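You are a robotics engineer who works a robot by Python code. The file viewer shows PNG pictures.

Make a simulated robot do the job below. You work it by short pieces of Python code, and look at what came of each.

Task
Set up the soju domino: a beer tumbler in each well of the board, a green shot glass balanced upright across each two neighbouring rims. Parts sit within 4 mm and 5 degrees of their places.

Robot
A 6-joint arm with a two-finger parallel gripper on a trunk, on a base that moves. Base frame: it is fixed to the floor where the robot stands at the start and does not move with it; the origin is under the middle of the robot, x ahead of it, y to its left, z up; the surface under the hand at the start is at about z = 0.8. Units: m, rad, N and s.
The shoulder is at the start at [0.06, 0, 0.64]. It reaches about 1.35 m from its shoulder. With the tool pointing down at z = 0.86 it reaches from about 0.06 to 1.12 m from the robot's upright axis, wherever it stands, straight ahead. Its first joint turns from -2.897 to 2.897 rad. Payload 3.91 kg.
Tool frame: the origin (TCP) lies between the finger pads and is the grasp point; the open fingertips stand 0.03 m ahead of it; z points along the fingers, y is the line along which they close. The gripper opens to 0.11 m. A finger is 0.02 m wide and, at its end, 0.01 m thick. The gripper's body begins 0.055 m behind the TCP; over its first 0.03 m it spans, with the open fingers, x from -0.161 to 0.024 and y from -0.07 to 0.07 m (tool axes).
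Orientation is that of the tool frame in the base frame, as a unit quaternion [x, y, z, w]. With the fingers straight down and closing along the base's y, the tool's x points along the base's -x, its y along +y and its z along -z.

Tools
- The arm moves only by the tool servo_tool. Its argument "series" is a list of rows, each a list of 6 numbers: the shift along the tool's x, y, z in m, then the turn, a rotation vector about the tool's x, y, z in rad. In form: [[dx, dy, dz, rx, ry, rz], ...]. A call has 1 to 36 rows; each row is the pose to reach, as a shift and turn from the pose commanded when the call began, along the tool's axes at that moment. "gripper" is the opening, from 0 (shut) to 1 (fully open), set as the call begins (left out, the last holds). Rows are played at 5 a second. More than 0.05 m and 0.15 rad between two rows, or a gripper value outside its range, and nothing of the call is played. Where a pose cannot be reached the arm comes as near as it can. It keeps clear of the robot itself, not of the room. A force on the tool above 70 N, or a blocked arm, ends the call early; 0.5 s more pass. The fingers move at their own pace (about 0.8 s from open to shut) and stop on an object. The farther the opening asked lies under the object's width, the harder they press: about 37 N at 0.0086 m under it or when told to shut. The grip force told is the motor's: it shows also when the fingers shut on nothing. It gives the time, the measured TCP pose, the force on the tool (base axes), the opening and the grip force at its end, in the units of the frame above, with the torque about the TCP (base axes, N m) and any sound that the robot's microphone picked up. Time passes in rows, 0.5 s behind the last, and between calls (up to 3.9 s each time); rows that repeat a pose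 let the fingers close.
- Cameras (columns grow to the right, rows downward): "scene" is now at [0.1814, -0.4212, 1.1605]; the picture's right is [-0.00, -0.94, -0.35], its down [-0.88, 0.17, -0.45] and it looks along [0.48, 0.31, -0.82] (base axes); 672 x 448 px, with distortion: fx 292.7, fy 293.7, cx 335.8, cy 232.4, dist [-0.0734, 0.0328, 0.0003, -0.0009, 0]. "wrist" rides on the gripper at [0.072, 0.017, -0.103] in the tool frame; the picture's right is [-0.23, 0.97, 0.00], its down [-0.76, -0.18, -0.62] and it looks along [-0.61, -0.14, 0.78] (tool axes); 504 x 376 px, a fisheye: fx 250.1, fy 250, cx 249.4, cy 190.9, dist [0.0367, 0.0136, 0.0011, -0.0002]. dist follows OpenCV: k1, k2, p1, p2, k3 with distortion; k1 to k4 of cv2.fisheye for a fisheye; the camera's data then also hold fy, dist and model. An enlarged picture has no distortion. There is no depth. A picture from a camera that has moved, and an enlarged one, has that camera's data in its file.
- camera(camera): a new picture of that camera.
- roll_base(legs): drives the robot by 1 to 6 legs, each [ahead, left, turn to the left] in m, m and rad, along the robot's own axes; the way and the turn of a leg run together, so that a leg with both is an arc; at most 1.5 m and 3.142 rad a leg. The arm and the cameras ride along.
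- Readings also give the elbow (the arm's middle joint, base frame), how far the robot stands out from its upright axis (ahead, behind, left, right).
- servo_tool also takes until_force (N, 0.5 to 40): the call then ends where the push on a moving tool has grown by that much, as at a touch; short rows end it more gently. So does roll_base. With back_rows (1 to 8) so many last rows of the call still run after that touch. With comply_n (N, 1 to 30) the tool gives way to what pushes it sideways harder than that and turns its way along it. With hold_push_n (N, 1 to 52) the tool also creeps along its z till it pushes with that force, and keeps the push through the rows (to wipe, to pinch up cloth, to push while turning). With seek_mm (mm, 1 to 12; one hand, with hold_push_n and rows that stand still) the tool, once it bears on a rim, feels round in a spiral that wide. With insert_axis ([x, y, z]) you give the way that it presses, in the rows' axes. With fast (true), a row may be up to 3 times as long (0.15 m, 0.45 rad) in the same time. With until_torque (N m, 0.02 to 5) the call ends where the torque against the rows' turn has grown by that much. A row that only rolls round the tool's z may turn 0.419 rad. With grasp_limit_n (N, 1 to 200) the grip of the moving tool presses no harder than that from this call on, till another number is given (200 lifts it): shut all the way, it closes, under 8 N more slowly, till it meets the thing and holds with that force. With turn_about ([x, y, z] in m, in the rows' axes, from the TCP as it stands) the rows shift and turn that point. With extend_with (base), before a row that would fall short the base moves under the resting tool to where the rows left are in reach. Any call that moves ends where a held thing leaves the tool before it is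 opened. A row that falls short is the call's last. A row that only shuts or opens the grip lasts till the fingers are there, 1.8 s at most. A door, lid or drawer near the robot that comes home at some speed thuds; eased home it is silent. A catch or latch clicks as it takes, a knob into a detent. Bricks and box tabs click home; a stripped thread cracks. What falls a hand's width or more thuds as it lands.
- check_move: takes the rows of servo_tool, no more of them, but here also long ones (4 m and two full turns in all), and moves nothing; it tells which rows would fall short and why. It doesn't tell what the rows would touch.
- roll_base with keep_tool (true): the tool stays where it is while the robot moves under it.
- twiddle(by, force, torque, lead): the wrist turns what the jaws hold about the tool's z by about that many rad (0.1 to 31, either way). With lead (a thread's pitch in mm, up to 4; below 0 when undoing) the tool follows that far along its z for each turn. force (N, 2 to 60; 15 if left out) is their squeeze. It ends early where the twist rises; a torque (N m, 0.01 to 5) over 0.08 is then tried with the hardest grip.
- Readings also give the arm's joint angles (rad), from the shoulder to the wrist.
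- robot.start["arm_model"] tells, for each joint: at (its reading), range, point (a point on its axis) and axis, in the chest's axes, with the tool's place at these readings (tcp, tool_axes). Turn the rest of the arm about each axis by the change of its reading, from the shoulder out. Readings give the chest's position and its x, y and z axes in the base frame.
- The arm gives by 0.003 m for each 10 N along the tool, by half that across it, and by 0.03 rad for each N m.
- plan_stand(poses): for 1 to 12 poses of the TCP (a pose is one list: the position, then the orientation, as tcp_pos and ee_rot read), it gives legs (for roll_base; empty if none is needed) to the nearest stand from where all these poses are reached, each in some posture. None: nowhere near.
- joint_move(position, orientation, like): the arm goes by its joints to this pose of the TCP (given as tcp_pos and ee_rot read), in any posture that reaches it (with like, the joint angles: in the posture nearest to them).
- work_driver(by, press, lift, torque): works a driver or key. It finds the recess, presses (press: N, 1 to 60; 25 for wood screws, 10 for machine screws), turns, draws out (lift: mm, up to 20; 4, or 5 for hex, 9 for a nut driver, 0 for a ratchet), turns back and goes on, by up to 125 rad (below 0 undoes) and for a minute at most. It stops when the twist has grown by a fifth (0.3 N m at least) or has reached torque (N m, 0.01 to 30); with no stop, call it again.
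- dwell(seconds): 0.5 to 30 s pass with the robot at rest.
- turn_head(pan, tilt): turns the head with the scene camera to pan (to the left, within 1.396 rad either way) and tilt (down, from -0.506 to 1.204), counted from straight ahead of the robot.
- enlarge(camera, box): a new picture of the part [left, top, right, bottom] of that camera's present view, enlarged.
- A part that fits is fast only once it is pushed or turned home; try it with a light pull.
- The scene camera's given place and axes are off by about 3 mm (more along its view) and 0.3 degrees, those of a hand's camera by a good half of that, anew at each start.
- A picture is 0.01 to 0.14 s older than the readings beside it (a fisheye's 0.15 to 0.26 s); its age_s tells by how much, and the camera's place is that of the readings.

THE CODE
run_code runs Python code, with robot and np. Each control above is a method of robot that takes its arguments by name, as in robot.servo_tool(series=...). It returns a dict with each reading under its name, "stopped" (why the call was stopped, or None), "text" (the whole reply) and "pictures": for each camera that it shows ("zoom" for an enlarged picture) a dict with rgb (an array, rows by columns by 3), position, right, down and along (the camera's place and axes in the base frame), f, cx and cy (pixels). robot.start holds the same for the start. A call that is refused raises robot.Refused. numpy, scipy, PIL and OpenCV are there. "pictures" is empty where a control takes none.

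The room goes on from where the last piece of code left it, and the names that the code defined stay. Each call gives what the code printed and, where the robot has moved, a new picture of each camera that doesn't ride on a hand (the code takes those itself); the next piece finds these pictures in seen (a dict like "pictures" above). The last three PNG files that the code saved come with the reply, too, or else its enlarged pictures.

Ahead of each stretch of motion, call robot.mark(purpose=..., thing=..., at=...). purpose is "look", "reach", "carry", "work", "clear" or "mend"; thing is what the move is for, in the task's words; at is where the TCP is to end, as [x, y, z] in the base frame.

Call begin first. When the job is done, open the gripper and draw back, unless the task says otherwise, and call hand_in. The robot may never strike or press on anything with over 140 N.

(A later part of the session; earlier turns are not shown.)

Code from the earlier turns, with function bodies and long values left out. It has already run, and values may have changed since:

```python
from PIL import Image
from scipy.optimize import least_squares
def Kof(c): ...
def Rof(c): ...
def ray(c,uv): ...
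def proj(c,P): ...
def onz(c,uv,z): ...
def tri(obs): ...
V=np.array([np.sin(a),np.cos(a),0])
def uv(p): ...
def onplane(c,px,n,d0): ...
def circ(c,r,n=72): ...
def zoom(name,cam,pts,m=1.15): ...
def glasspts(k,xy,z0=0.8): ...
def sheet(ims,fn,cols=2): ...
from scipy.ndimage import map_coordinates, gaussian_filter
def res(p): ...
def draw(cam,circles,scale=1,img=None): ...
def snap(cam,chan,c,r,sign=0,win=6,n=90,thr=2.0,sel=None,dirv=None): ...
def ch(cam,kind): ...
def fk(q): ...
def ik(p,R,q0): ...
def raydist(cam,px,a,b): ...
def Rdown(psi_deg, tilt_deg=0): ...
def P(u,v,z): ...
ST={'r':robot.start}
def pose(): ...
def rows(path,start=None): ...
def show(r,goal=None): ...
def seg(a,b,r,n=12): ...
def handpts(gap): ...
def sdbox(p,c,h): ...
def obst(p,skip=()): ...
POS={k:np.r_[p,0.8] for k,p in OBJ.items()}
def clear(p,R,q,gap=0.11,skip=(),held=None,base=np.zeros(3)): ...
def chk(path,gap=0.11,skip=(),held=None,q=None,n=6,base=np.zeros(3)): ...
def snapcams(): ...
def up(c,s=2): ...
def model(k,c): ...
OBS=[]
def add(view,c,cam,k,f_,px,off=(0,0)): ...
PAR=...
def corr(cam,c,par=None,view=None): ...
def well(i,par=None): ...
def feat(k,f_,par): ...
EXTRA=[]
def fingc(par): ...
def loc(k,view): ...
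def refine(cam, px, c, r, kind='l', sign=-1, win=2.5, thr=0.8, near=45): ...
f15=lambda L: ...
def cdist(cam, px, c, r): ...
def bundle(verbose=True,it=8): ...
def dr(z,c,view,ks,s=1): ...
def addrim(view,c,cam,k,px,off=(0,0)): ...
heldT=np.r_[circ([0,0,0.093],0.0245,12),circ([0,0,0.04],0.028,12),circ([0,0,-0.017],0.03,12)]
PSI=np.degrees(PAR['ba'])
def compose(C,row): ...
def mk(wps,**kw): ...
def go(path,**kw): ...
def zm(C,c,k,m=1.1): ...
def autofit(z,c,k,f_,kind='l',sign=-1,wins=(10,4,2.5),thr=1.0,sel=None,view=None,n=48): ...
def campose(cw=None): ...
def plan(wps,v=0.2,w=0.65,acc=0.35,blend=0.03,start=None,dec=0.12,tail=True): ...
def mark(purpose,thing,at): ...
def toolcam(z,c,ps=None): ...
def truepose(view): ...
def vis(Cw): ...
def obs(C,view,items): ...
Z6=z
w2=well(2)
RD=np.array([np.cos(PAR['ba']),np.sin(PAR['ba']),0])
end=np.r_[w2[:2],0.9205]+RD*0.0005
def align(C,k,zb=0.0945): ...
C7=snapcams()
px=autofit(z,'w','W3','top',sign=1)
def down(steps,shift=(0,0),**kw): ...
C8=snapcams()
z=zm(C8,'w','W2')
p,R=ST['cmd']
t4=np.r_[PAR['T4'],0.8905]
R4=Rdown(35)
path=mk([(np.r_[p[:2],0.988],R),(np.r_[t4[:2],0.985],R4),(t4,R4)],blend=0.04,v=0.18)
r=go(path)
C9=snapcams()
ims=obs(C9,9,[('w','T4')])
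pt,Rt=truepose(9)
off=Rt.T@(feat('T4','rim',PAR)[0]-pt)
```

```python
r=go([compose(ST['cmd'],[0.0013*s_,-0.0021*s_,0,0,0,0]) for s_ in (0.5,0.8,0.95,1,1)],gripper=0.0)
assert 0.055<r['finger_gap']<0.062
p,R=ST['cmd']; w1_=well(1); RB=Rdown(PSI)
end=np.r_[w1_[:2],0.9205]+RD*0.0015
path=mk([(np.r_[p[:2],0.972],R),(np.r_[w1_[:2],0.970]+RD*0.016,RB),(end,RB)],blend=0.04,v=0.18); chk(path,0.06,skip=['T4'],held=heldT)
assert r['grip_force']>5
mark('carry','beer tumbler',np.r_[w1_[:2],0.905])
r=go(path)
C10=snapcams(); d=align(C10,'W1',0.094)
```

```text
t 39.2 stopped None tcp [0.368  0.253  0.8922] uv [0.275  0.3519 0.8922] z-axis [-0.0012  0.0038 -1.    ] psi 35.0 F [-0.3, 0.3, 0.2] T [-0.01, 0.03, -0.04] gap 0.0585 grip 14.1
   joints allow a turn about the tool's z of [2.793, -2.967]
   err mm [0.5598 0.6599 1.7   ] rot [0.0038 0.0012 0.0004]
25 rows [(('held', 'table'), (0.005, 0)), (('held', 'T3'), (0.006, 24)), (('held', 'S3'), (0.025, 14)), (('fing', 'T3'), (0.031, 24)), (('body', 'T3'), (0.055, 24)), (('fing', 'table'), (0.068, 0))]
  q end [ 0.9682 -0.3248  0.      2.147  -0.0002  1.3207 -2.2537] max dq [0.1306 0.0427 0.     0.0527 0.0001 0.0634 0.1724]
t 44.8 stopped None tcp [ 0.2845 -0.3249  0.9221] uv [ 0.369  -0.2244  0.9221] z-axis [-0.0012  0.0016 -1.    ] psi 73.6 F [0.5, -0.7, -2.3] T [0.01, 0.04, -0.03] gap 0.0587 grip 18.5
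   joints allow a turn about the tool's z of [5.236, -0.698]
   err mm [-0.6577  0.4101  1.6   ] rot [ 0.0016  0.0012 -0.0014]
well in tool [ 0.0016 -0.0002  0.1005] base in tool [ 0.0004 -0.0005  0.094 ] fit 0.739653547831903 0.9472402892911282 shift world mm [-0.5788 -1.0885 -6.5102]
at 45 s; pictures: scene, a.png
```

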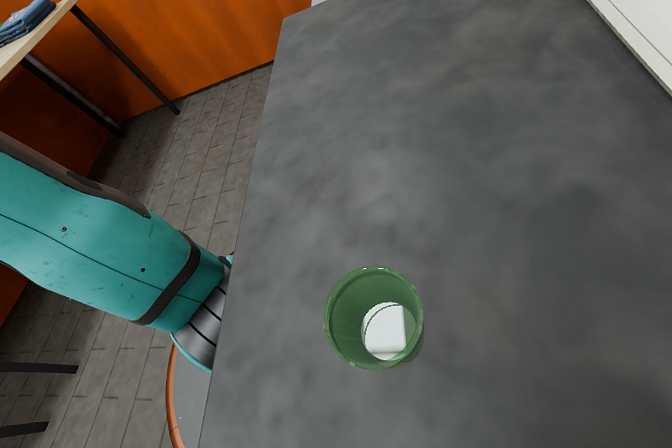

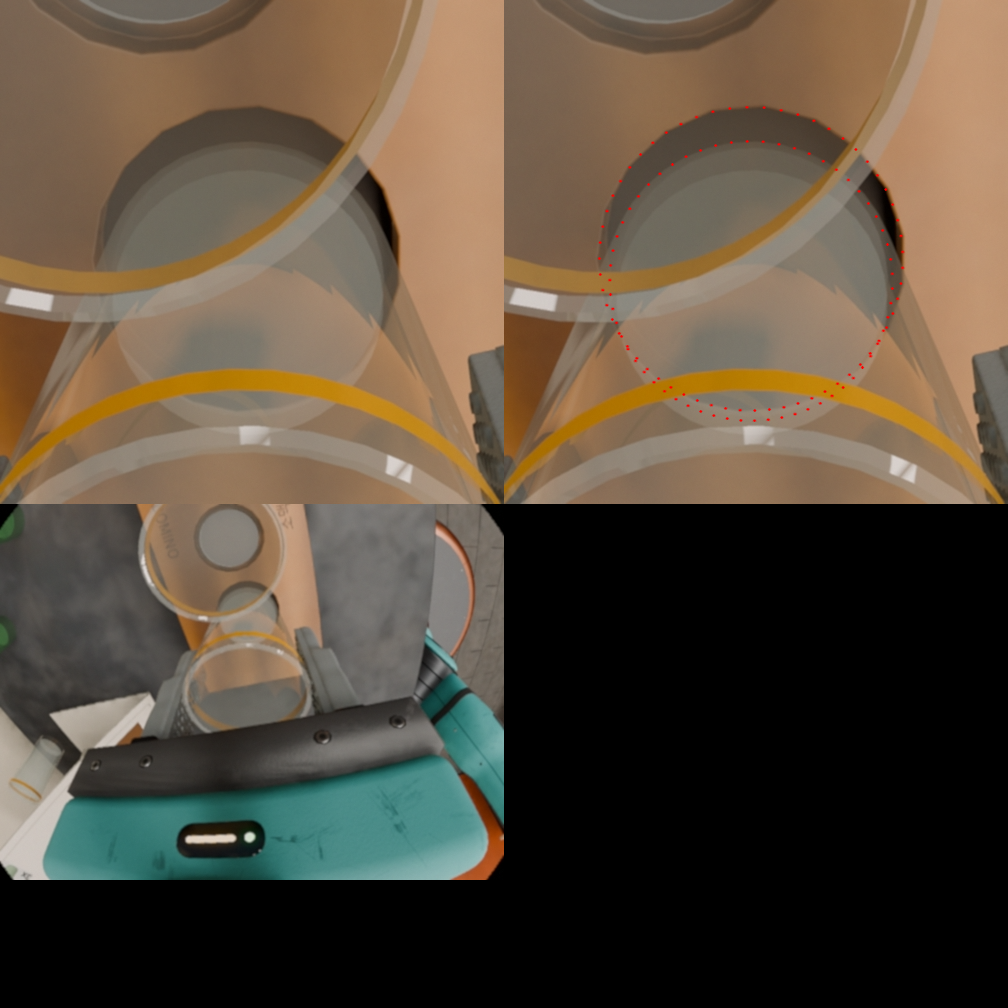

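```python
PAR['T3p']=well(2)[:2].copy()
ims=obs(C10,10,[('w','T3p'),('s','S3'),('w','W2')])
bundle(False); print({k:np.round(PAR[k],4) for k in('zt','zb','zf','pitch','B','mw','v10')},'off mm',(PAR['T1p']-well(3)[:2])*1000,(PAR['T3p']-well(2)[:2])*1000)
sheet([dr(z_,c,10,[k]) for z_,c,k in ims],'b.png')
r=down([2,3,3,3,2.5,1.5,1.2,1.2,1.2,1.2,1.2],shift=(-0.0004,-0.0007),until_force=2.5)
C11=snapcams(); z=zm(C11,'w','W1'); sheet([z['rgb'],C11['w']['rgb']],'a.png')
```

```text
w T3p rim shift mm [ 0.17 -0.11 -0.41] 27
s S3 rim shift mm [-0.57 -0.46 -0.26] 22
w W2 top shift mm [ 0.5  -0.62  0.16] 38
{'zt': np.float64(0.7979), 'zb': np.float64(0.8216), 'zf': np.float64(0.8131), 'pitch': np.float64(0.0629), 'B': array([ 0.2581, -0.4174]), 'mw': array([ 0.0006,  0.0005,  0.0003,  0.0003, -0.0012,  0.001 ]), 'v10': array([ 0.001 , -0.0003,  0.0002,  0.0034,  0.0058, -0.002 ])} off mm [0.7105 1.7908] [ 0.4072 -0.0973]
t 46.9 stopped stopped in row 8: the force on the tool changed by as much as was asked; the commanded pose now lies on the row's line, as far along as the tool got tcp [ 0.284  -0.3263  0.9053] uv [ 0.3689 -0.2259  0.9053] z-axis [-0.0012  0.0016 -1.    ] psi 73.6 F [0.5, 0.0, 0.4] T [-0.03, 0.0, 0.0] gap 0.0587 grip 18.3
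   joints allow a turn about the tool's z of [5.236, -0.698]
   stopped in row 8 the force on the tool changed by as much as was asked; the commanded pose now lies on the row's line, as far along as the tool got
   err mm [-0.7577 -0.2899  5.8   ] rot [ 0.0016  0.0012 -0.0014]
z at touch 0.906271248285319
at 47 s; pictures: scene, b.png, a.png
```

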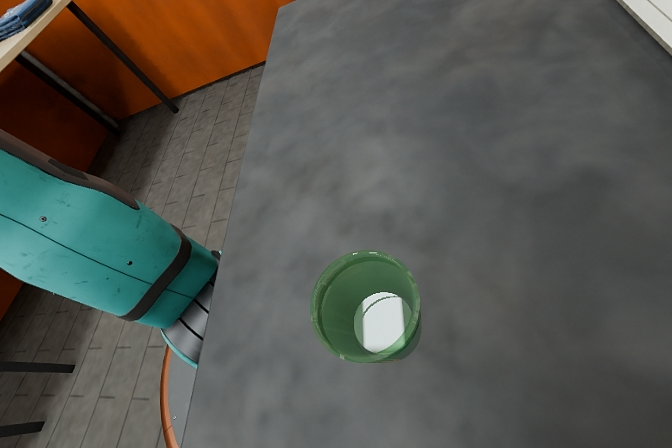

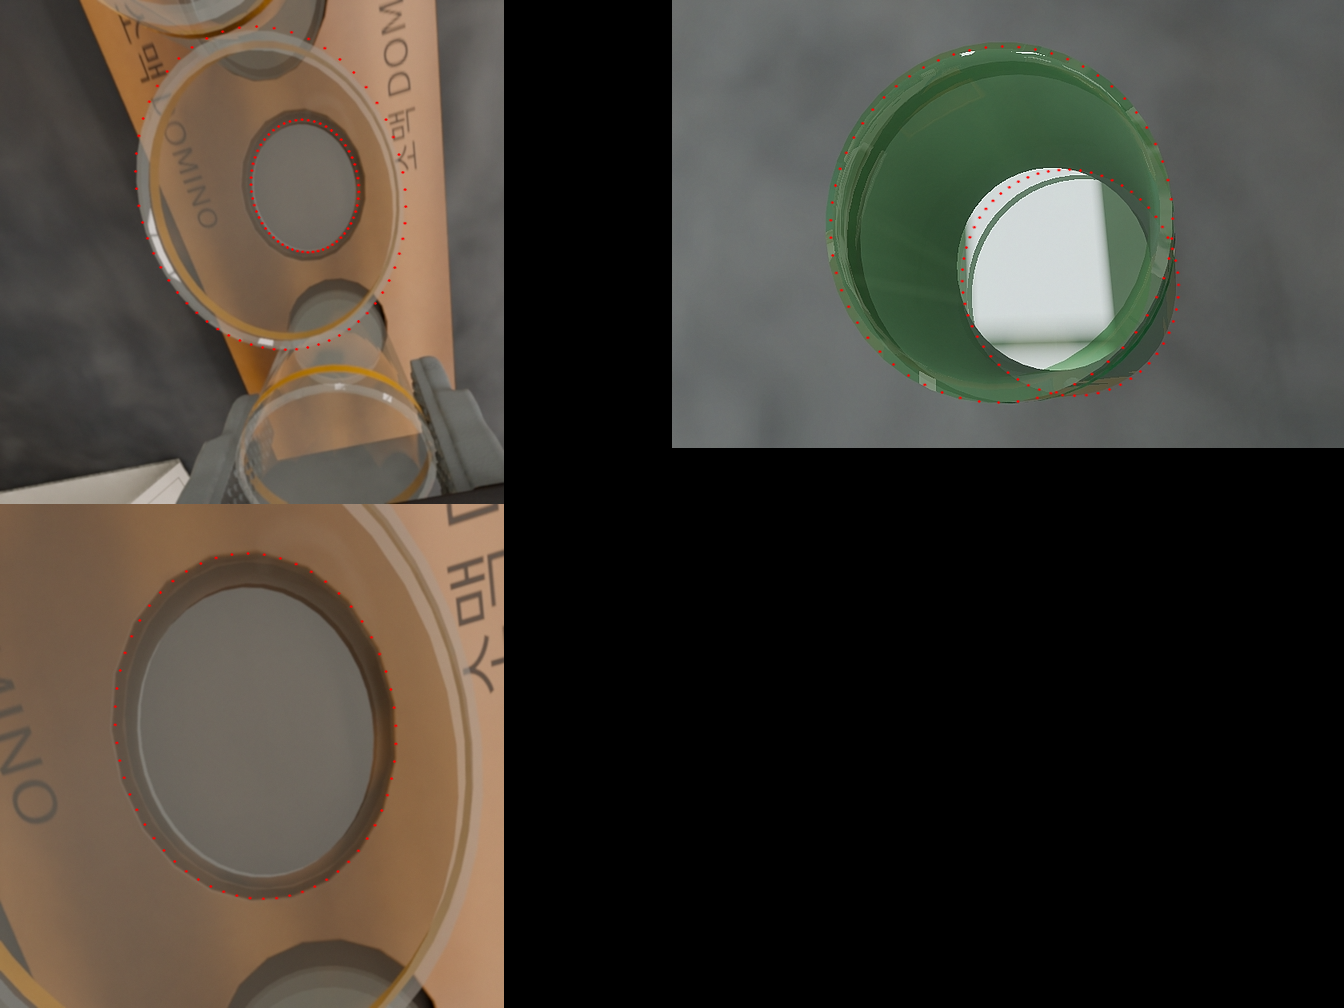

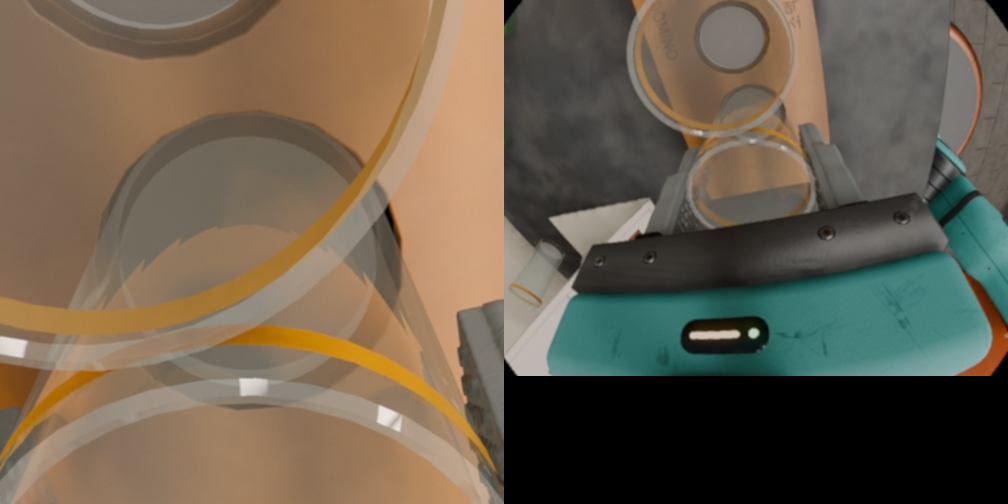

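```python
OBS[:]=[o for o in OBS if not (o[0]==10 or o[3]=='T1p')]
for k in ('T1p','T3p','v10'): PAR.pop(k)
bundle(False); print({k:np.round(PAR[k],4) for k in('zt','zb','zf','pitch','B','mw','T2')})
POS['T4']=np.r_[well(1)[:2],0.811]; POS['T2']=np.r_[PAR['T2'],PAR['zt']]
def graspT2(psi,tilt):
    R=Rdown(psi,tilt); return np.r_[PAR['T2'],PAR['zt']+0.110-0.017]-R[:,2]*0.006,R
for b in [(-0.04,-0.25),(-0.06,-0.25),(-0.06,-0.3),(-0.08,-0.3)]:
    base=P(b[0],b[1],0); best=[]
    for psi in (54,60,66,72):
        for tilt in (42,47,52):
            q,e,o=clear(*graspT2(psi,tilt),np.array([0.3,0.2,0,1.8,0.9,1.1,-1.7]),0.085,skip=['T2'],base=base)
            m=sorted(o.items(),key=lambda x:x[1])[:5]; best.append((m[0][1],psi,tilt,[('-'.join(k),round(d,3)) for k,d in m],np.round(q,2)))
    print(b)
    for x in sorted(best,key=lambda x:-x[0])[:2]: print('  ',x[1:])
    q,e,o=clear(np.r_[well(4)[:2],0.905],Rdown(PSI,48),np.array([0.9,0,0,2,0.9,1.6,-2.2]),0.06,skip=['T2'],base=base); print('   place',np.round(q,2),e,sorted(o.items(),key=lambda x:x[1])[:3])
```

```text
{'zt': np.float64(0.7978), 'zb': np.float64(0.8215), 'zf': np.float64(0.8115), 'pitch': np.float64(0.0629), 'B': array([ 0.2582, -0.4173]), 'mw': array([ 0.0008,  0.0006,  0.0005,  0.0008, -0.0022,  0.0003]), 'T2': array([ 0.6984, -0.308 ])}
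(-0.04, -0.25)
   (66, 47, [('head-card', 0.033), ('upper-table', 0.034), ('fore-card', 0.039), ('body-wall', 0.04), ('head-wall', 0.04)], array([ 0.31,  0.27,  0.  ,  1.7 ,  0.88,  1.23, -1.8 ]))
   (66, 52, [('head-card', 0.031), ('upper-table', 0.033), ('body-wall', 0.041), ('head-wall', 0.042), ('cam-S2', 0.045)], array([ 0.33,  0.27,  0.  ,  1.72,  0.97,  1.25, -1.86]))
   place [ 1.06 -0.12  0.    2.13  0.57  1.76 -2.42] 2.220446049250313e-16 [(('fing', 'T1'), 0.014739656395726143), (('head', 'T1'), 0.06733213749528627), (('body', 'T1'), 0.06857051371224948)]
(-0.06, -0.25)
   (72, 52, [('head-card', 0.033), ('body-wall', 0.035), ('upper-table', 0.039), ('head-wall', 0.04), ('wrist-wall', 0.046)], array([ 0.33,  0.33,  0.  ,  1.63,  0.94,  1.35, -1.89]))
   (66, 47, [('head-card', 0.033), ('fore-card', 0.039), ('body-wall', 0.04), ('head-wall', 0.04), ('upper-table', 0.046)], array([ 0.31,  0.3 ,  0.  ,  1.65,  0.88,  1.24, -1.79]))
   place [ 1.03 -0.09  0.    2.1   0.59  1.74 -2.4 ] 2.220446049250313e-16 [(('fing', 'T1'), 0.014739656395726143), (('head', 'T1'), 0.06733213749528627), (('body', 'T1'), 0.06857051371224948)]
(-0.06, -0.3)
   (72, 52, [('head-card', 0.033), ('body-wall', 0.035), ('upper-table', 0.039), ('head-wall', 0.04), ('wrist-wall', 0.046)], array([ 0.26,  0.33,  0.  ,  1.63,  0.96,  1.3 , -1.86]))
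   (66, 42, [('fore-card', 0.033), ('head-card', 0.034), ('body-wall', 0.038), ('head-wall', 0.038), ('body-card', 0.044)], array([ 0.23,  0.3 ,  0.  ,  1.63,  0.79,  1.19, -1.68]))
   place [ 0.95 -0.14  0.    2.16  0.63  1.7  -2.34] 3.5575933251557676e-16 [(('fing', 'T1'), 0.014739656395726143), (('head', 'T1'), 0.06733213749528627), (('body', 'T1'), 0.06857051371224948)]
(-0.08, -0.3)
   (72, 52, [('head-card', 0.033), ('body-wall', 0.035), ('head-wall', 0.04), ('wrist-wall', 0.046), ('fing-wall', 0.048)], array([ 0.27,  0.36,  0.  ,  1.58,  0.95,  1.31, -1.84]))
   (66, 47, [('head-card', 0.033), ('body-wall', 0.04), ('head-wall', 0.04), ('fore-card', 0.043), ('body-card', 0.046)], array([ 0.25,  0.33,  0.  ,  1.6 ,  0.88,  1.2 , -1.73]))
   place [ 0.93 -0.12  0.    2.13  0.64  1.69 -2.32] 3.6868508736939947e-16 [(('fing', 'T1'), 0.014739656395726143), (('head', 'T1'), 0.06733213749528627), (('body', 'T1'), 0.06857051371224948)]
at 47 s; pictures: none, as the robot has not moved
```

```python
p,R=ST['cmd']; e_=P(0.43,-0.23,1.02)
path=mk([(np.r_[p[:2],0.99],R),(e_,Rdown(70,22))],blend=0.04,v=0.16,dec=0.25); chk(path,0.09)
mark('clear','beer tumbler',e_)
r=go([ST['cmd']],gripper=0.80)
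assert r['finger_gap']>0.075
r=go(path)
pre=campose(); cmd0=ST['cmd']
b=P(-0.06,-0.27,0)
mark('reach','beer tumbler behind the card',graspT2(65,48)[0])
r=robot.roll_base(legs=[[float(b[0]),float(b[1]),0.0]]); show(r); print(r['text']); print(b,campose()[0]-pre[0])
C12=snapcams(); Image.fromarray(up(C12['w'])).save('a.png')
```

```text
10 rows [(('fing', 'T4'), (0.015, 0)), (('fing', 'T3'), (0.039, 0)), (('body', 'T4'), (0.046, 0)), (('head', 'T4'), (0.046, 0)), (('body', 'T3'), (0.047, 0)), (('upper', 'table'), (0.064, 9))]
  q end [ 1.0285 -0.1724  0.      1.8681  0.2976  1.6903 -2.2508] max dq [0.0199 0.0508 0.     0.0626 0.0913 0.0838 0.006 ]
t 47.5 stopped None tcp [ 0.284  -0.3264  0.9053] uv [ 0.369  -0.226   0.9053] z-axis [-0.0024  0.0032 -1.    ] psi 73.6 F [-0.1, 0.4, 0.6] T [0.02, 0.0, -0.02] gap 0.0886 grip 0.0
   mean force [0.12, 0.11, 0.06]
   joints allow a turn about the tool's z of [5.236, -0.698]
   err mm [-0.7577 -0.3899 -0.9712] rot [ 0.0032  0.0024 -0.0014]
t 50.8 stopped None tcp [ 0.3407 -0.3482  1.0193] uv [ 0.4296 -0.2297  1.0193] z-axis [ 0.1274  0.3551 -0.9261] psi 70.0 F [0.6, -0.1, 0.6] T [0.0, -0.04, 0.01] gap 0.0886 grip 0.1
   joints allow a turn about the tool's z of [5.236, -0.698]
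   err mm [-0.311  0.385 -0.7  ] rot [0.0033 0.0006 0.0004]
t 52.8 stopped None tcp [ 0.2025 -0.5883  1.019 ] uv [ 0.3699 -0.5003  1.019 ] z-axis [ 0.1294  0.3534 -0.9265] psi 69.7 F [-0.1, 0.6, -0.2] T [-0.02, 0.01, 0.01] gap 0.0886 grip 0.1
time: 52.8
tcp_pos: [0.2025, -0.5883, 1.019]
ee_rot: [-0.561, 0.805, 0.11, 0.157]
wrist_force: [-0.1, 0.6, -0.2]
torque: [-0.02, 0.01, 0.01]
finger_gap: 0.0886
grip_force: 0.1
joint angles: [1.026, -0.18, 0.0, 1.871, 0.298, 1.693, -2.25]
elbow: [-0.1123, -0.1888, 1.2308]
robot x, y, heading: [-0.1399, -0.2422, -0.012]
stands out: [0.4, 0.305, 0.305, 0.483]
chest position: [-0.0764, -0.2398, 0.6399]
chest axes: [[1.0, -0.0064, -0.0018], [0.0064, 1.0, 0.0006], [0.0017, -0.0006, 1.0]]
head pan, tilt: [0.354, -0.499]
[-0.1384 -0.2395  0.    ] [-0.1382 -0.2384  0.0012]
at 53 s; pictures: scene, a.png
```

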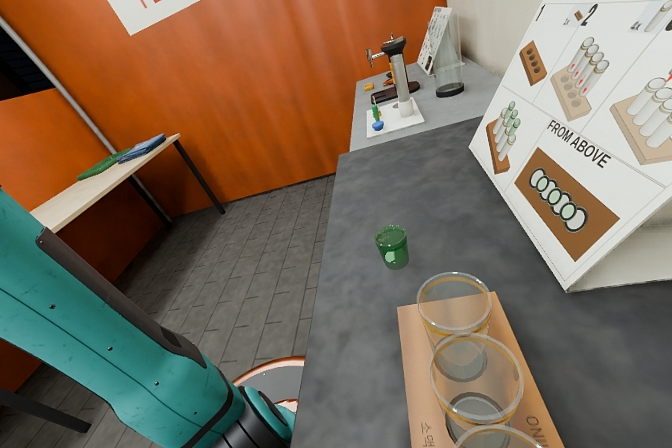

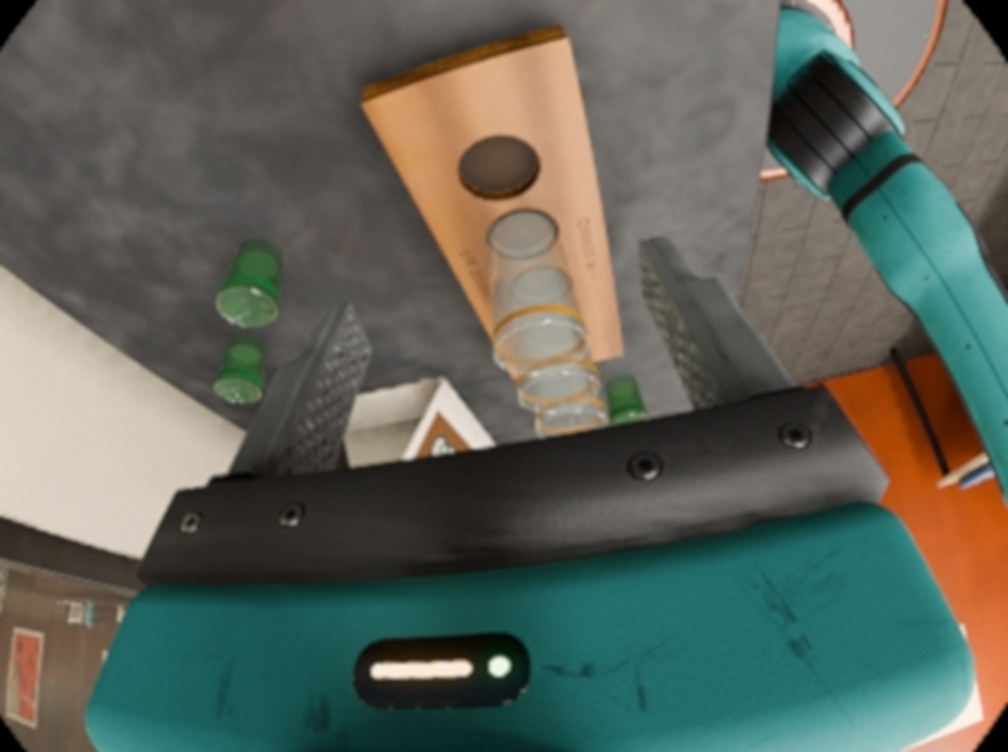

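```python
def autofit(z,c,k,f_,kind='l',sign=-1,thr=1.0,sel=None,view=None,n=48,rng=0.004):
    cam=corr(z,c,None,view); c0,r=feat(k,f_,PAR); I=ch(z,kind); best=None
    Pc=circ(c0,r,n); q=proj(cam,Pc); ok=np.array([bool(sel(P_,q_)) for P_,q_ in zip(Pc,q)]) if sel is not None else np.ones(n,bool)
    t=np.roll(q,-1,0)-np.roll(q,1,0); nn=np.c_[t[:,1],-t[:,0]]; nn/=np.linalg.norm(nn,axis=1,keepdims=True); nn*=np.sign(((q-q.mean(0))*nn).sum(1))[:,None]
    g_=np.arange(-rng,rng+1e-6,0.0003); G=np.stack(np.meshgrid(g_,g_,np.arange(-0.0008,0.00081,0.0002)),-1).reshape(-1,3)
    PP=Pc[ok][None]+np.c_[G[:,:2],0*G[:,0]][:,None]+G[:,2,None,None]*((Pc[ok]-c0)/r)[None]
    Q=(PP-cam['position'])@Rof(cam); Q=Q[...,:2]/Q[...,2:]*cam['f']+[cam['cx'],cam['cy']]
    smp=lambda X:map_coordinates(I,[X[...,1],X[...,0]],order=1,mode='nearest')
    sc_=np.clip(sign*(smp(Q+1.5*nn[ok])-smp(Q-1.5*nn[ok])),-10,10).sum(1); b=G[sc_.argmax()]
    p=np.r_[c0[:2],r]+b
    for win in (3,2):
        px=snap(cam,I,[p[0],p[1],c0[2]],p[2],sign=sign,win=win,thr=thr,n=n,sel=sel)
        f=least_squares(lambda p:np.r_[cdist(cam,px,[p[0],p[1],c0[2]],p[2]),(p[2]-r)/0.0005],p,loss='cauchy',x_scale=0.001); p=f.x
    px=px[np.abs(f.fun[:-1])<1.2]
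    print(c,k,f_,'shift mm',np.round((p-np.r_[c0[:2],r])*1000,2),len(px),'of',ok.sum())
    return px
for k,i in (('T4p',1),('T3p',2),('T1p',3)): PAR[k]=well(i)[:2].copy()
ims=obs(C12,12,[('w','W4'),('w','S1'),('w','S2'),('w','T1p'),('w','T3p'),('s','S3'),('s','T4p'),('s','T3p'),('s','W1')])
VS=[.001,.001,.001,.0022,.0022,.0022]
bundle(False); print({k:np.round(PAR[k],4) for k in('zt','zb','zf','pitch','B','mw','ms','v12','T2')})
def offs(): print('tumbler offsets mm',[np.round((PAR[k]-well(i)[:2])*1000,1) for k,i in (('T4p',1),('T3p',2),('T1p',3),('T2p',4)) if k in PAR])
offs()
sheet([dr(z_,c,12,[k]) for z_,c,k in [ims[i] for i in (0,3,6,7)]],'a.png')
pc,Rc=campose(); pm,Rm=pose(); ST['cmd']=((pc+pm)/2+[0.0002,-0.0003,0.0003],Rdown(69.75,22))
BASE=P(-0.06,-0.27,0)
g,RG=graspT2(65,48); pre=g+P(-0.012,-0.105,0.06)
path=mk([(P(0.70,-0.40,1.0),RG),(P(0.735,-0.27,0.985),RG),(pre,RG)],blend=0.05,v=0.16); q=chk(path,0.088,base=BASE,n=8)
chk(plan([(g,RG)],start=path[-1],v=0.06),0.088,q=q,base=BASE,n=10)
print(robot.check_move(series=rows(path+[(g,RG)],ST['cmd']))['text'])
```

```text
w W4 top shift mm [3.05 4.42 0.06] 48 of 48
w S1 rim shift mm [4.96 4.44 0.24] 45 of 48
w S2 rim shift mm [5.2  4.45 0.29] 47 of 48
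w T1p rim shift mm [ 3.47 -3.86 -1.17] 12 of 48
w T3p rim shift mm [3.75 6.16 0.24] 47 of 48
s S3 rim shift mm [ 1.34 -2.04 -0.69] 30 of 48
s T4p rim shift mm [ 0.67 -0.91  0.02] 44 of 48
s T3p rim shift mm [ 0.28 -0.34  0.11] 44 of 48
s W1 top shift mm [ 0.47 -1.25  0.14] 34 of 48
{'zt': np.float64(0.8002), 'zb': np.float64(0.8227), 'zf': np.float64(0.8163), 'pitch': np.float64(0.0628), 'B': array([ 0.2581, -0.4167]), 'mw': array([ 0.0008,  0.0005, -0.0008, -0.0018, -0.0018,  0.0013]), 'ms': array([ 0.0007,  0.0039, -0.0012,  0.0089,  0.0066, -0.0024]), 'v12': array([-0.0004, -0.003 , -0.0026,  0.0106,  0.0035, -0.0004]), 'T2': array([ 0.6976, -0.3082])}
tumbler offsets mm [array([-2. , -5.7]), array([-1.8, -3.9]), array([  0.7, -12.9])]
23 rows [(('body', 'wall'), (0.046, 22)), (('head', 'card'), (0.049, 22)), (('upper', 'table'), (0.055, 20)), (('fing', 'wall'), (0.058, 22)), (('head', 'wall'), (0.059, 21)), (('body', 'card'), (0.068, 22)), (('wrist', 'wall'), (0.07, 21)), (('fing', 'T2'), (0.071, 22))]
  q end [ 0.4335  0.2571  0.      1.5956  0.8585  1.3824 -1.7803] max dq [0.0418 0.0413 0.     0.0393 0.0451 0.0351 0.0391]
13 rows [(('fing', 'T2'), (0.013, 12)), (('head', 'card'), (0.025, 6)), (('body', 'T2'), (0.033, 12)), (('body', 'wall'), (0.041, 12)), (('head', 'wall'), (0.041, 11)), (('head', 'T2'), (0.041, 12)), (('body', 'card'), (0.042, 9)), (('fore', 'card'), (0.043, 12)), (('upper', 'table'), (0.047, 11)), (('wrist', 'T2'), (0.049, 12))]
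  q end [ 0.2902  0.2918  0.      1.6603  0.9025  1.2148 -1.77  ] max dq [0.0135 0.0043 0.     0.0078 0.0045 0.0161 0.001 ]
every row is in reach
at 53 s; pictures: scene, a.png
```

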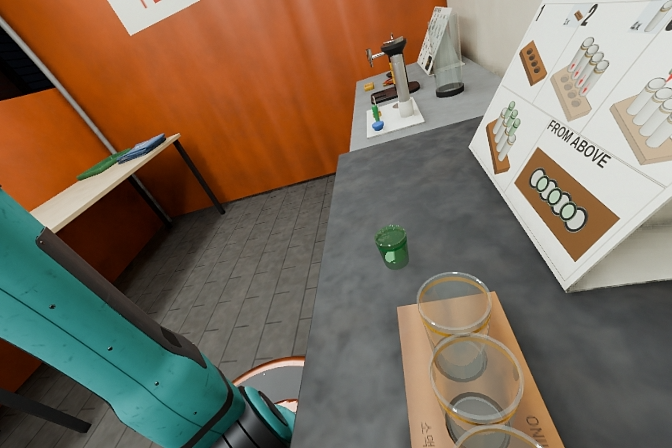

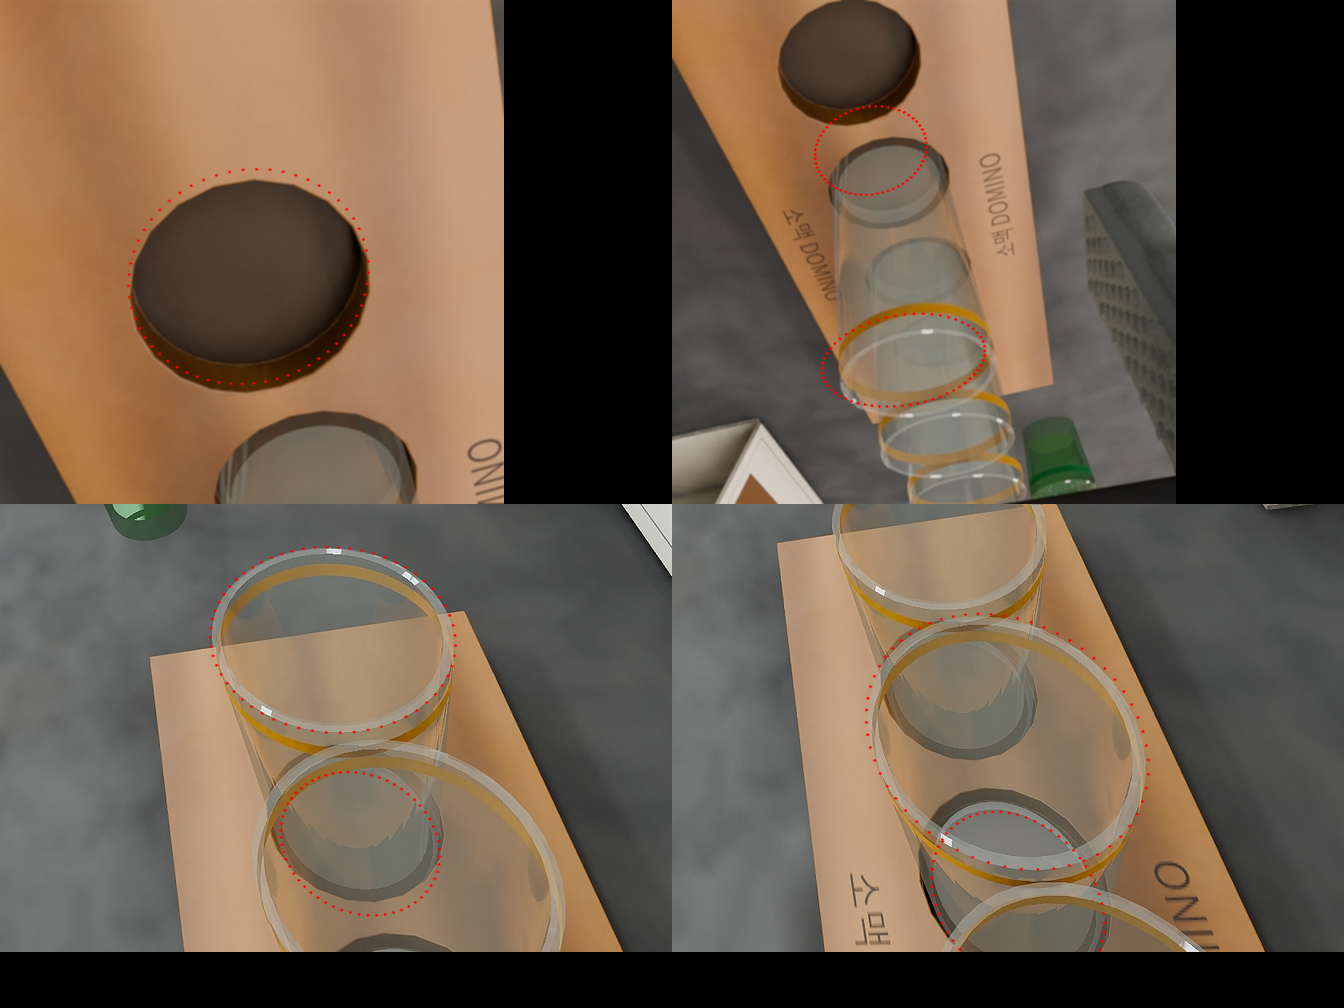

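```python
OBS[:]=[o for o in OBS if not (o[0]==12 and (o[1]=='w' or o[3]=='S3'))]; PAR.pop('T1p'); PAR['v12']=np.zeros(6)
for k,i in (('T4p',1),('T3p',2)): PAR[k]=well(i)[:2].copy()
bundle(False); print({k:np.round(PAR[k],4) for k in('zt','zb','zf','pitch','B','mw','ms','v12','T2')}); offs()
g,RG=graspT2(65,48); pre=g+P(-0.005,-0.11,0.05)
path=mk([(P(0.70,-0.40,1.0),RG),(P(0.742,-0.28,0.98),RG),(pre,RG)],blend=0.06,v=0.16); q=chk(path,0.088,base=BASE,n=8)
chk(plan([(g,RG)],start=path[-1],v=0.06),0.088,q=q,base=BASE,n=6)
mark('reach','beer tumbler behind the card',g)
r=go(path)
C13=snapcams(); Image.fromarray(up(C13['w'])).save('a.png'); print(r['joint angles'],r['elbow'],r['stands out'])
```

```text
{'zt': np.float64(0.7977), 'zb': np.float64(0.8214), 'zf': np.float64(0.8112), 'pitch': np.float64(0.063), 'B': array([ 0.2583, -0.4175]), 'mw': array([ 0.0007,  0.0005,  0.0005,  0.0009, -0.0018,  0.0001]), 'ms': array([ 0.0009,  0.0032, -0.0001,  0.0038,  0.008 , -0.0005]), 'v12': array([-0.0001,  0.0009, -0.0009,  0.0012,  0.0003,  0.0004]), 'T2': array([ 0.6987, -0.3081])}
tumbler offsets mm [array([0.2, 0.2]), array([-0.2,  0.9])]
23 rows [(('body', 'wall'), (0.039, 22)), (('head', 'wall'), (0.05, 22)), (('upper', 'table'), (0.051, 21)), (('fing', 'wall'), (0.052, 19)), (('head', 'card'), (0.052, 22)), (('wrist', 'wall'), (0.062, 21)), (('fing', 'T2'), (0.066, 22)), (('fore', 'wall'), (0.076, 22))]
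  q end [ 0.4383  0.2756  0.      1.5934  0.8601  1.3752 -1.7958] max dq [0.0412 0.0413 0.     0.0384 0.0451 0.0366 0.0392]
13 rows [(('fing', 'T2'), (0.011, 7)), (('head', 'card'), (0.028, 6)), (('body', 'T2'), (0.032, 12)), (('head', 'T2'), (0.038, 12)), (('body', 'wall'), (0.039, 0)), (('head', 'wall'), (0.04, 10))]
  q end [ 0.2896  0.2946  0.      1.6609  0.9036  1.2122 -1.7726] max dq [0.014  0.0029 0.     0.008  0.0043 0.0156 0.0022]
t 57.7 stopped None tcp [ 0.658  -0.4165  0.9446] uv [ 0.7527 -0.1995  0.9446] z-axis [ 0.3105  0.6739 -0.6704] psi 65.3 F [0.6, 0.2, -0.1] T [0.01, 0.01, -0.01] gap 0.0886 grip 0.0
   joints allow a turn about the tool's z of [4.712, -1.222]
   err mm [-0.9599 -0.9717 -0.1478] rot [-0.0016  0.0008  0.0046]
[0.433, 0.265, 0.0, 1.6, 0.857, 1.379, -1.798] [0.1013, -0.3253, 1.2005] [0.858, 0.305, 0.305, 0.384]
at 58 s; pictures: scene, a.png
```

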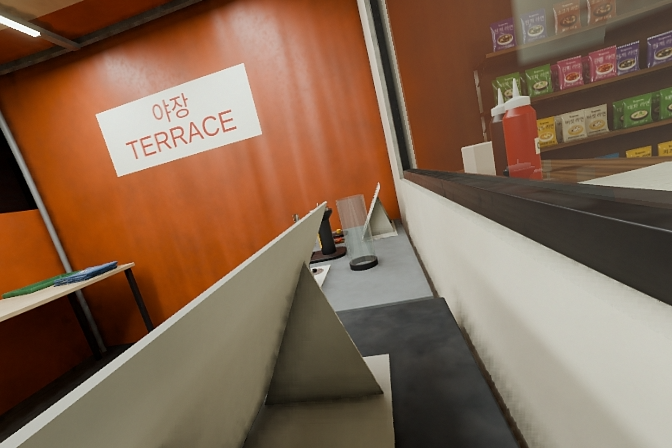

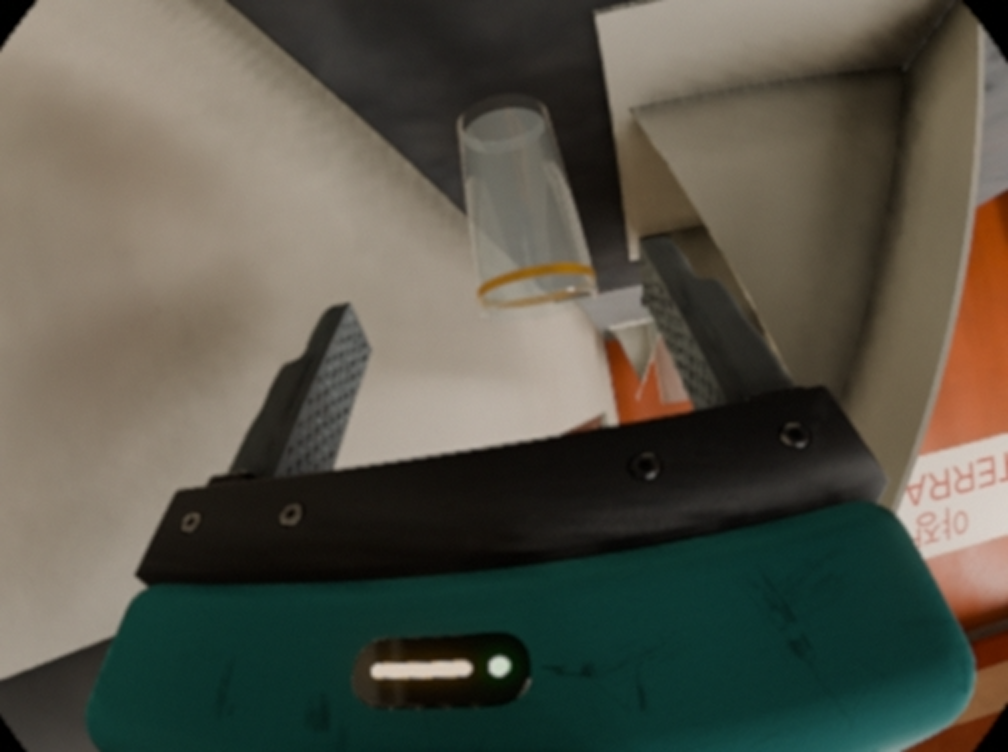

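```python
w13=corr(C13['w'],'w'); s13=corr(C13['s'],'s')
print('gusset foot',uv(onz(w13,[(316,54)],0.801)),uv(onz(s13,[(383,392)],0.801)),'plate corner',uv(onz(w13,[(297.5,6)],0.801)))
vg=uv(onz(s13,[(383,392)],0.801))[0,1]; print('gusset top',uv(onplane(s13,[(305,264)],V,vg)))
print('card top edge',uv(onz(s13,[(0,413),(326,202)],1.063)),'cam',uv(s13['position']))
print('frame lower edge',uv(onz(s13,[(670,299),(500,222)],1.0)))
z=zm(C13,'w','T2'); Z13=z; sheet([z['rgb'],dr(z,'w',None,['T2'])],'a.png')
```

```text
gusset foot [[ 0.6867 -0.0605  0.801 ]] [[0.6874 0.1886 0.801 ]] plate corner [[ 0.6989 -0.1465  0.801 ]]
gusset top [[0.6288 0.1886 0.9994]]
card top edge [[ 0.6412 -0.1022  1.063 ]
 [ 0.6621  0.246   1.063 ]] cam [[ 0.7367 -0.1469  1.0978]]
frame lower edge [[0.867  0.0031 1.    ]
 [0.8657 0.2036 1.    ]]
at 58 s; pictures: a.png
```

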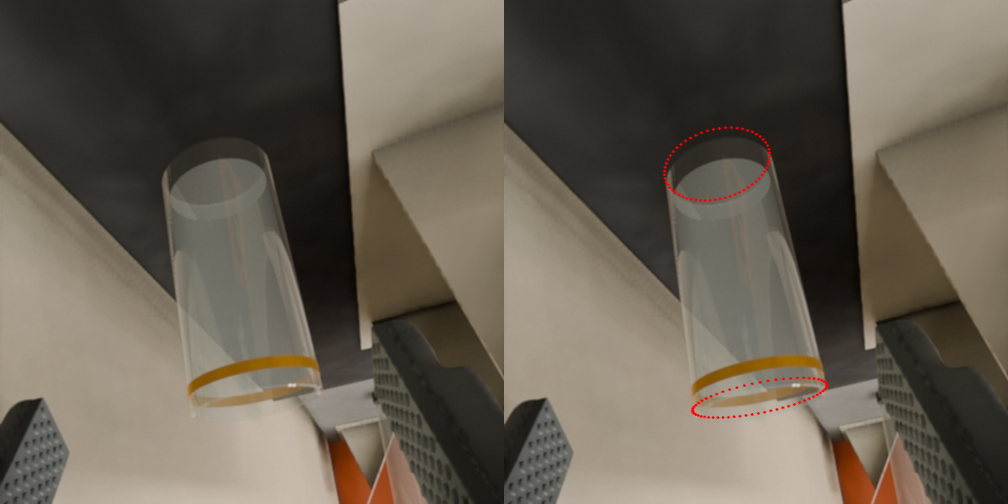

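```python
zb_=zoom('wrist',w13,circ(*feat('T2','base',PAR)),1.5); zr_=zoom('wrist',w13,np.r_[circ(*feat('T2','rim',PAR)),circ(np.r_[PAR['T2'],0.89],0.03)],1.2)
cb=corr(zb_,'w'); px=np.array([(166,175),(185,150),(225,137),(252,142),(266,155)],float)
c13=corr(Z13,'w')
p_=least_squares(lambda p:cdist(c13,px,[*p,PAR['zt']],PAR['Tb']),PAR['T2'],x_scale=0.001).x
px=snap(cb,ch(cb,'l'),[*p_,PAR['zt']],PAR['Tb'],sign=-1,win=4,thr=1,sel=lambda P_,q:(P_[:2]-p_)@V[:2]<-0.004)
f=least_squares(lambda p:cdist(cb,px,[*p,PAR['zt']],PAR['Tb']),p_,x_scale=0.001,loss='cauchy'); p_=f.x; print(p_,uv(np.r_[p_,0]),PAR['T2'],np.std(f.fun))
cs=[([*p_,PAR['zt']],PAR['Tb']),([*p_,PAR['zt']+PAR['Th']],PAR['Tr'])]
sheet([draw(cb,cs),draw(corr(zr_,'w'),cs),zr_['rgb']],'a.png')
```

```text
[ 0.701  -0.3026] [[ 0.7595 -0.078   0.    ]] [ 0.6987 -0.3081] 0.6941050470894953
at 58 s; pictures: a.png
```

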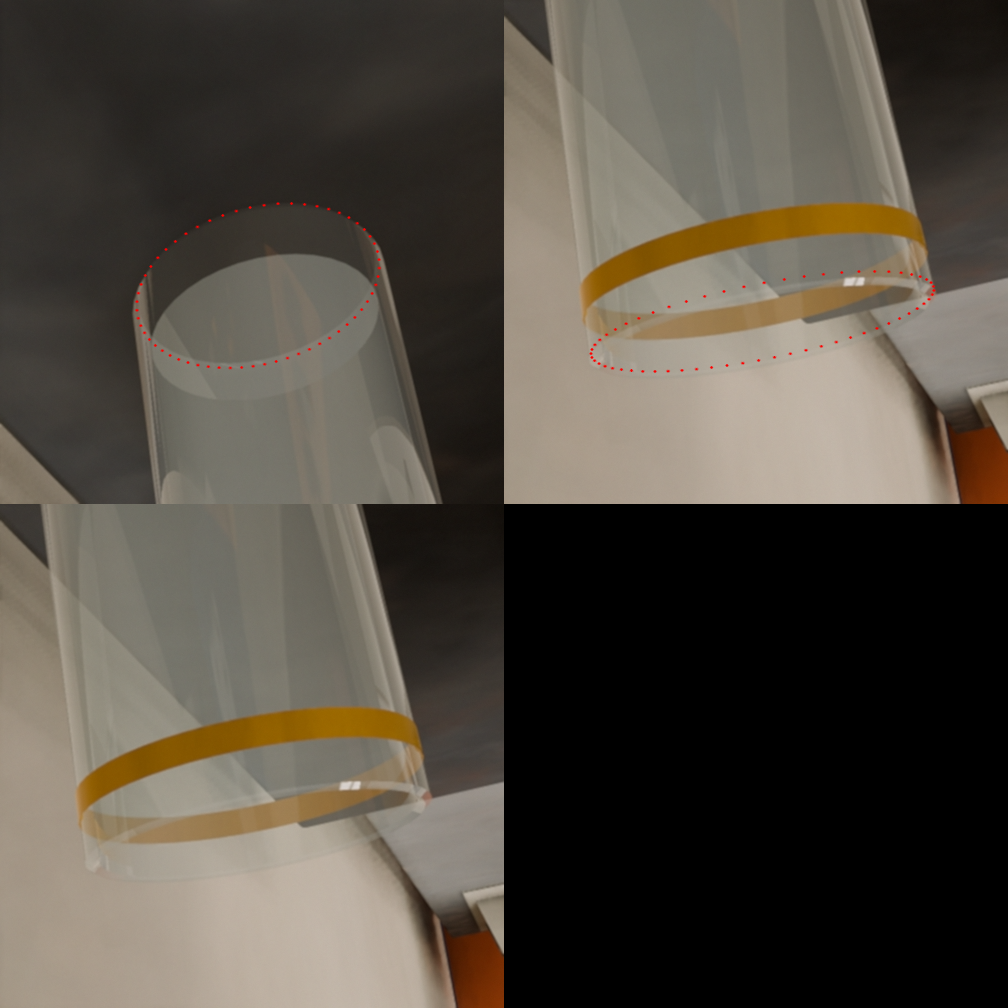

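```python
t2=np.array([0.7006,-0.3038]); POS['T2'][:2]=t2
g=np.r_[t2,PAR['zt']+0.001+0.110-0.017]-RG[:,2]*0.005
path=mk([(g,RG)],v=0.08,acc=0.2); chk(path,0.088,base=BASE)
mark('reach','beer tumbler behind the card',g)
r=go(path)
C14=snapcams(); w14=corr(C14['w'],'w'); print(campose()[0])
cs=[([*t2,PAR['zt']+0.001],PAR['Tb']),([*t2,PAR['zt']+0.001+PAR['Th']],PAR['Tr'])]
z=zoom('wrist',w14,np.r_[circ(*cs[0]),circ(*cs[1])],1.15); Z14=z
sheet([z['rgb'],draw(corr(z,'w'),cs),C14['w']['rgb']],'a.png')
```

```text
12 rows [(('fing', 'T2'), (0.012, 7)), (('head', 'card'), (0.029, 5)), (('body', 'T2'), (0.031, 11)), (('head', 'T2'), (0.038, 11)), (('fore', 'card'), (0.038, 11)), (('body', 'wall'), (0.039, 0))]
  q end [ 0.2824  0.2956  0.      1.6588  0.9044  1.2076 -1.7672] max dq [0.0183 0.0034 0.     0.0095 0.0054 0.0199 0.0034]
t 60.5 stopped None tcp [ 0.6989 -0.308   0.895 ] uv [ 0.7592 -0.0837  0.895 ] z-axis [ 0.3105  0.6739 -0.6704] psi 65.3 F [0.7, -0.1, -0.4] T [0.0, -0.03, -0.03] gap 0.0886 grip 0.0
   joints allow a turn about the tool's z of [4.712, -1.222]
   err mm [-0.1297 -0.8324 -0.0787] rot [-0.0016  0.0008  0.0046]
[ 0.6991 -0.3084  0.8956]
at 60 s; pictures: scene, a.png
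```

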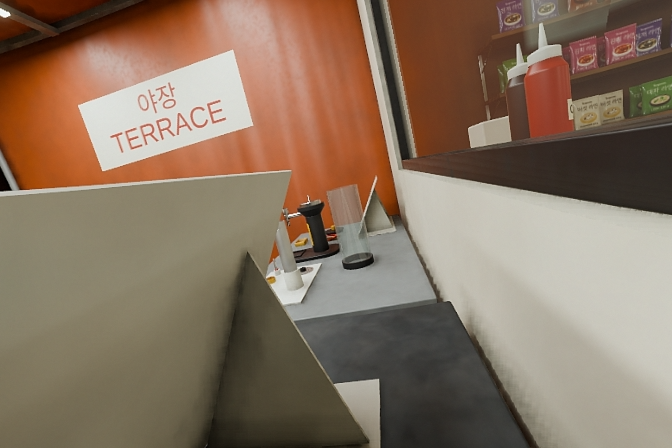

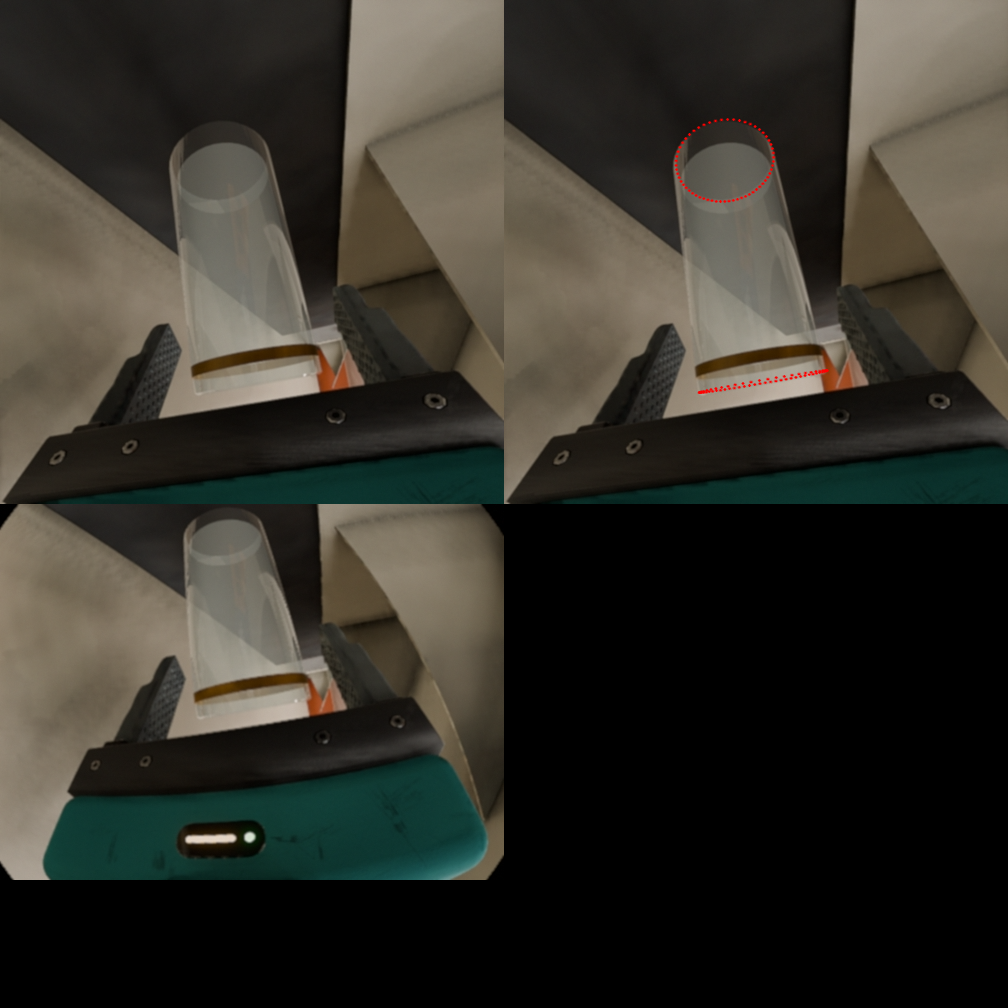

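```python
r=go([compose(ST['cmd'],[0,-0.0007*s_,0,0,0,0]) for s_ in (0.4,0.7,0.9,1,1)],gripper=0.0,grasp_limit_n=24)
C15=snapcams(); w15=corr(C15['w'],'w'); pc,Rc=campose()
z=zoom('wrist',w15,np.r_[circ(*cs[0]),circ(*cs[1])],1.15)
zb_=zoom('wrist',w15,circ(*cs[0]),1.4); cb=corr(zb_,'w'); p_=t2.copy(); z0=PAR['zt']+0.001
for win in (12,4):
    px=snap(cb,ch(cb,'l'),[*p_,z0],PAR['Tb'],sign=-1,win=win,thr=1,sel=lambda P_,q:(P_[:2]-p_)@V[:2]<-0.008)
    f=least_squares(lambda p:cdist(cb,px,[*p,z0],PAR['Tb']),p_,x_scale=0.001,loss='cauchy'); p_=f.x
B2=Rc.T@(np.r_[p_,z0]-pc); AX2=Rc.T@np.array([0,0,1.]); print(p_,np.std(f.fun),'base in tool',B2,'axis',AX2)
sheet([z['rgb'],draw(cb,[([*p_,z0],PAR['Tb'])])],'a.png')
held2=(np.r_[circ([*p_,z0],0.0245,16),circ([*p_,z0+0.05],0.028,16),circ([*p_,z0+0.11],0.03,16)]-pc)@Rc
p,R=ST['cmd']; RP=Rdown(PSI,48); end=well(4)+[0,0,0.006]-RP@B2-RD*0.001
path=mk([(p+[0,0,0.022],R),(p+P(-0.003,-0.11,0.075),R),(p+P(-0.015,-0.21,0.09),R),(p+P(-0.12,-0.32,0.09),Rdown(69,48)),(end+[0,0,0.05]-RD*0.016,RP),(end,RP)],blend=0.04,v=0.14)
chk(path,0.06,skip=['T2'],held=held2,base=BASE,n=12); print(robot.check_move(series=rows(path,ST['cmd']))['text'])
```

```text
t 62.6 stopped None tcp [ 0.6988 -0.3083  0.8948] uv [ 0.7591 -0.0841  0.8948] z-axis [ 0.3122  0.6756 -0.6679] psi 65.0 F [-0.3, 1.1, -0.1] T [0.0, 0.02, 0.01] gap 0.0584 grip 22.0
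   joints allow a turn about the tool's z of [4.712, -1.222]
   err mm [-0.8641 -0.8366 -0.2787] rot [0.0023 0.0011 0.0017]
[ 0.7004 -0.304 ] 1.2575594719590775 base in tool [ 0.0685 -0.0003  0.0681] axis [-0.7441  0.0012 -0.6681]
30 rows [(('held', 'table'), (0.006, 0)), (('held', 'T1'), (0.006, 29)), (('fing', 'T1'), (0.019, 29)), (('head', 'card'), (0.029, 2)), (('held', 'S1'), (0.031, 18)), (('body', 'wall'), (0.034, 3)), (('body', 'card'), (0.036, 1)), (('held', 'S2'), (0.036, 11)), (('head', 'wall'), (0.039, 0)), (('fore', 'card'), (0.04, 0)), (('upper', 'table'), (0.047, 0)), (('wrist', 'card'), (0.052, 1))]
  q end [ 1.01   -0.1174  0.      2.0938  0.6021  1.7616 -2.3648] max dq [0.036  0.0342 0.     0.0446 0.0213 0.0384 0.0357]
every row is in reach
at 63 s; pictures: scene, a.png
```

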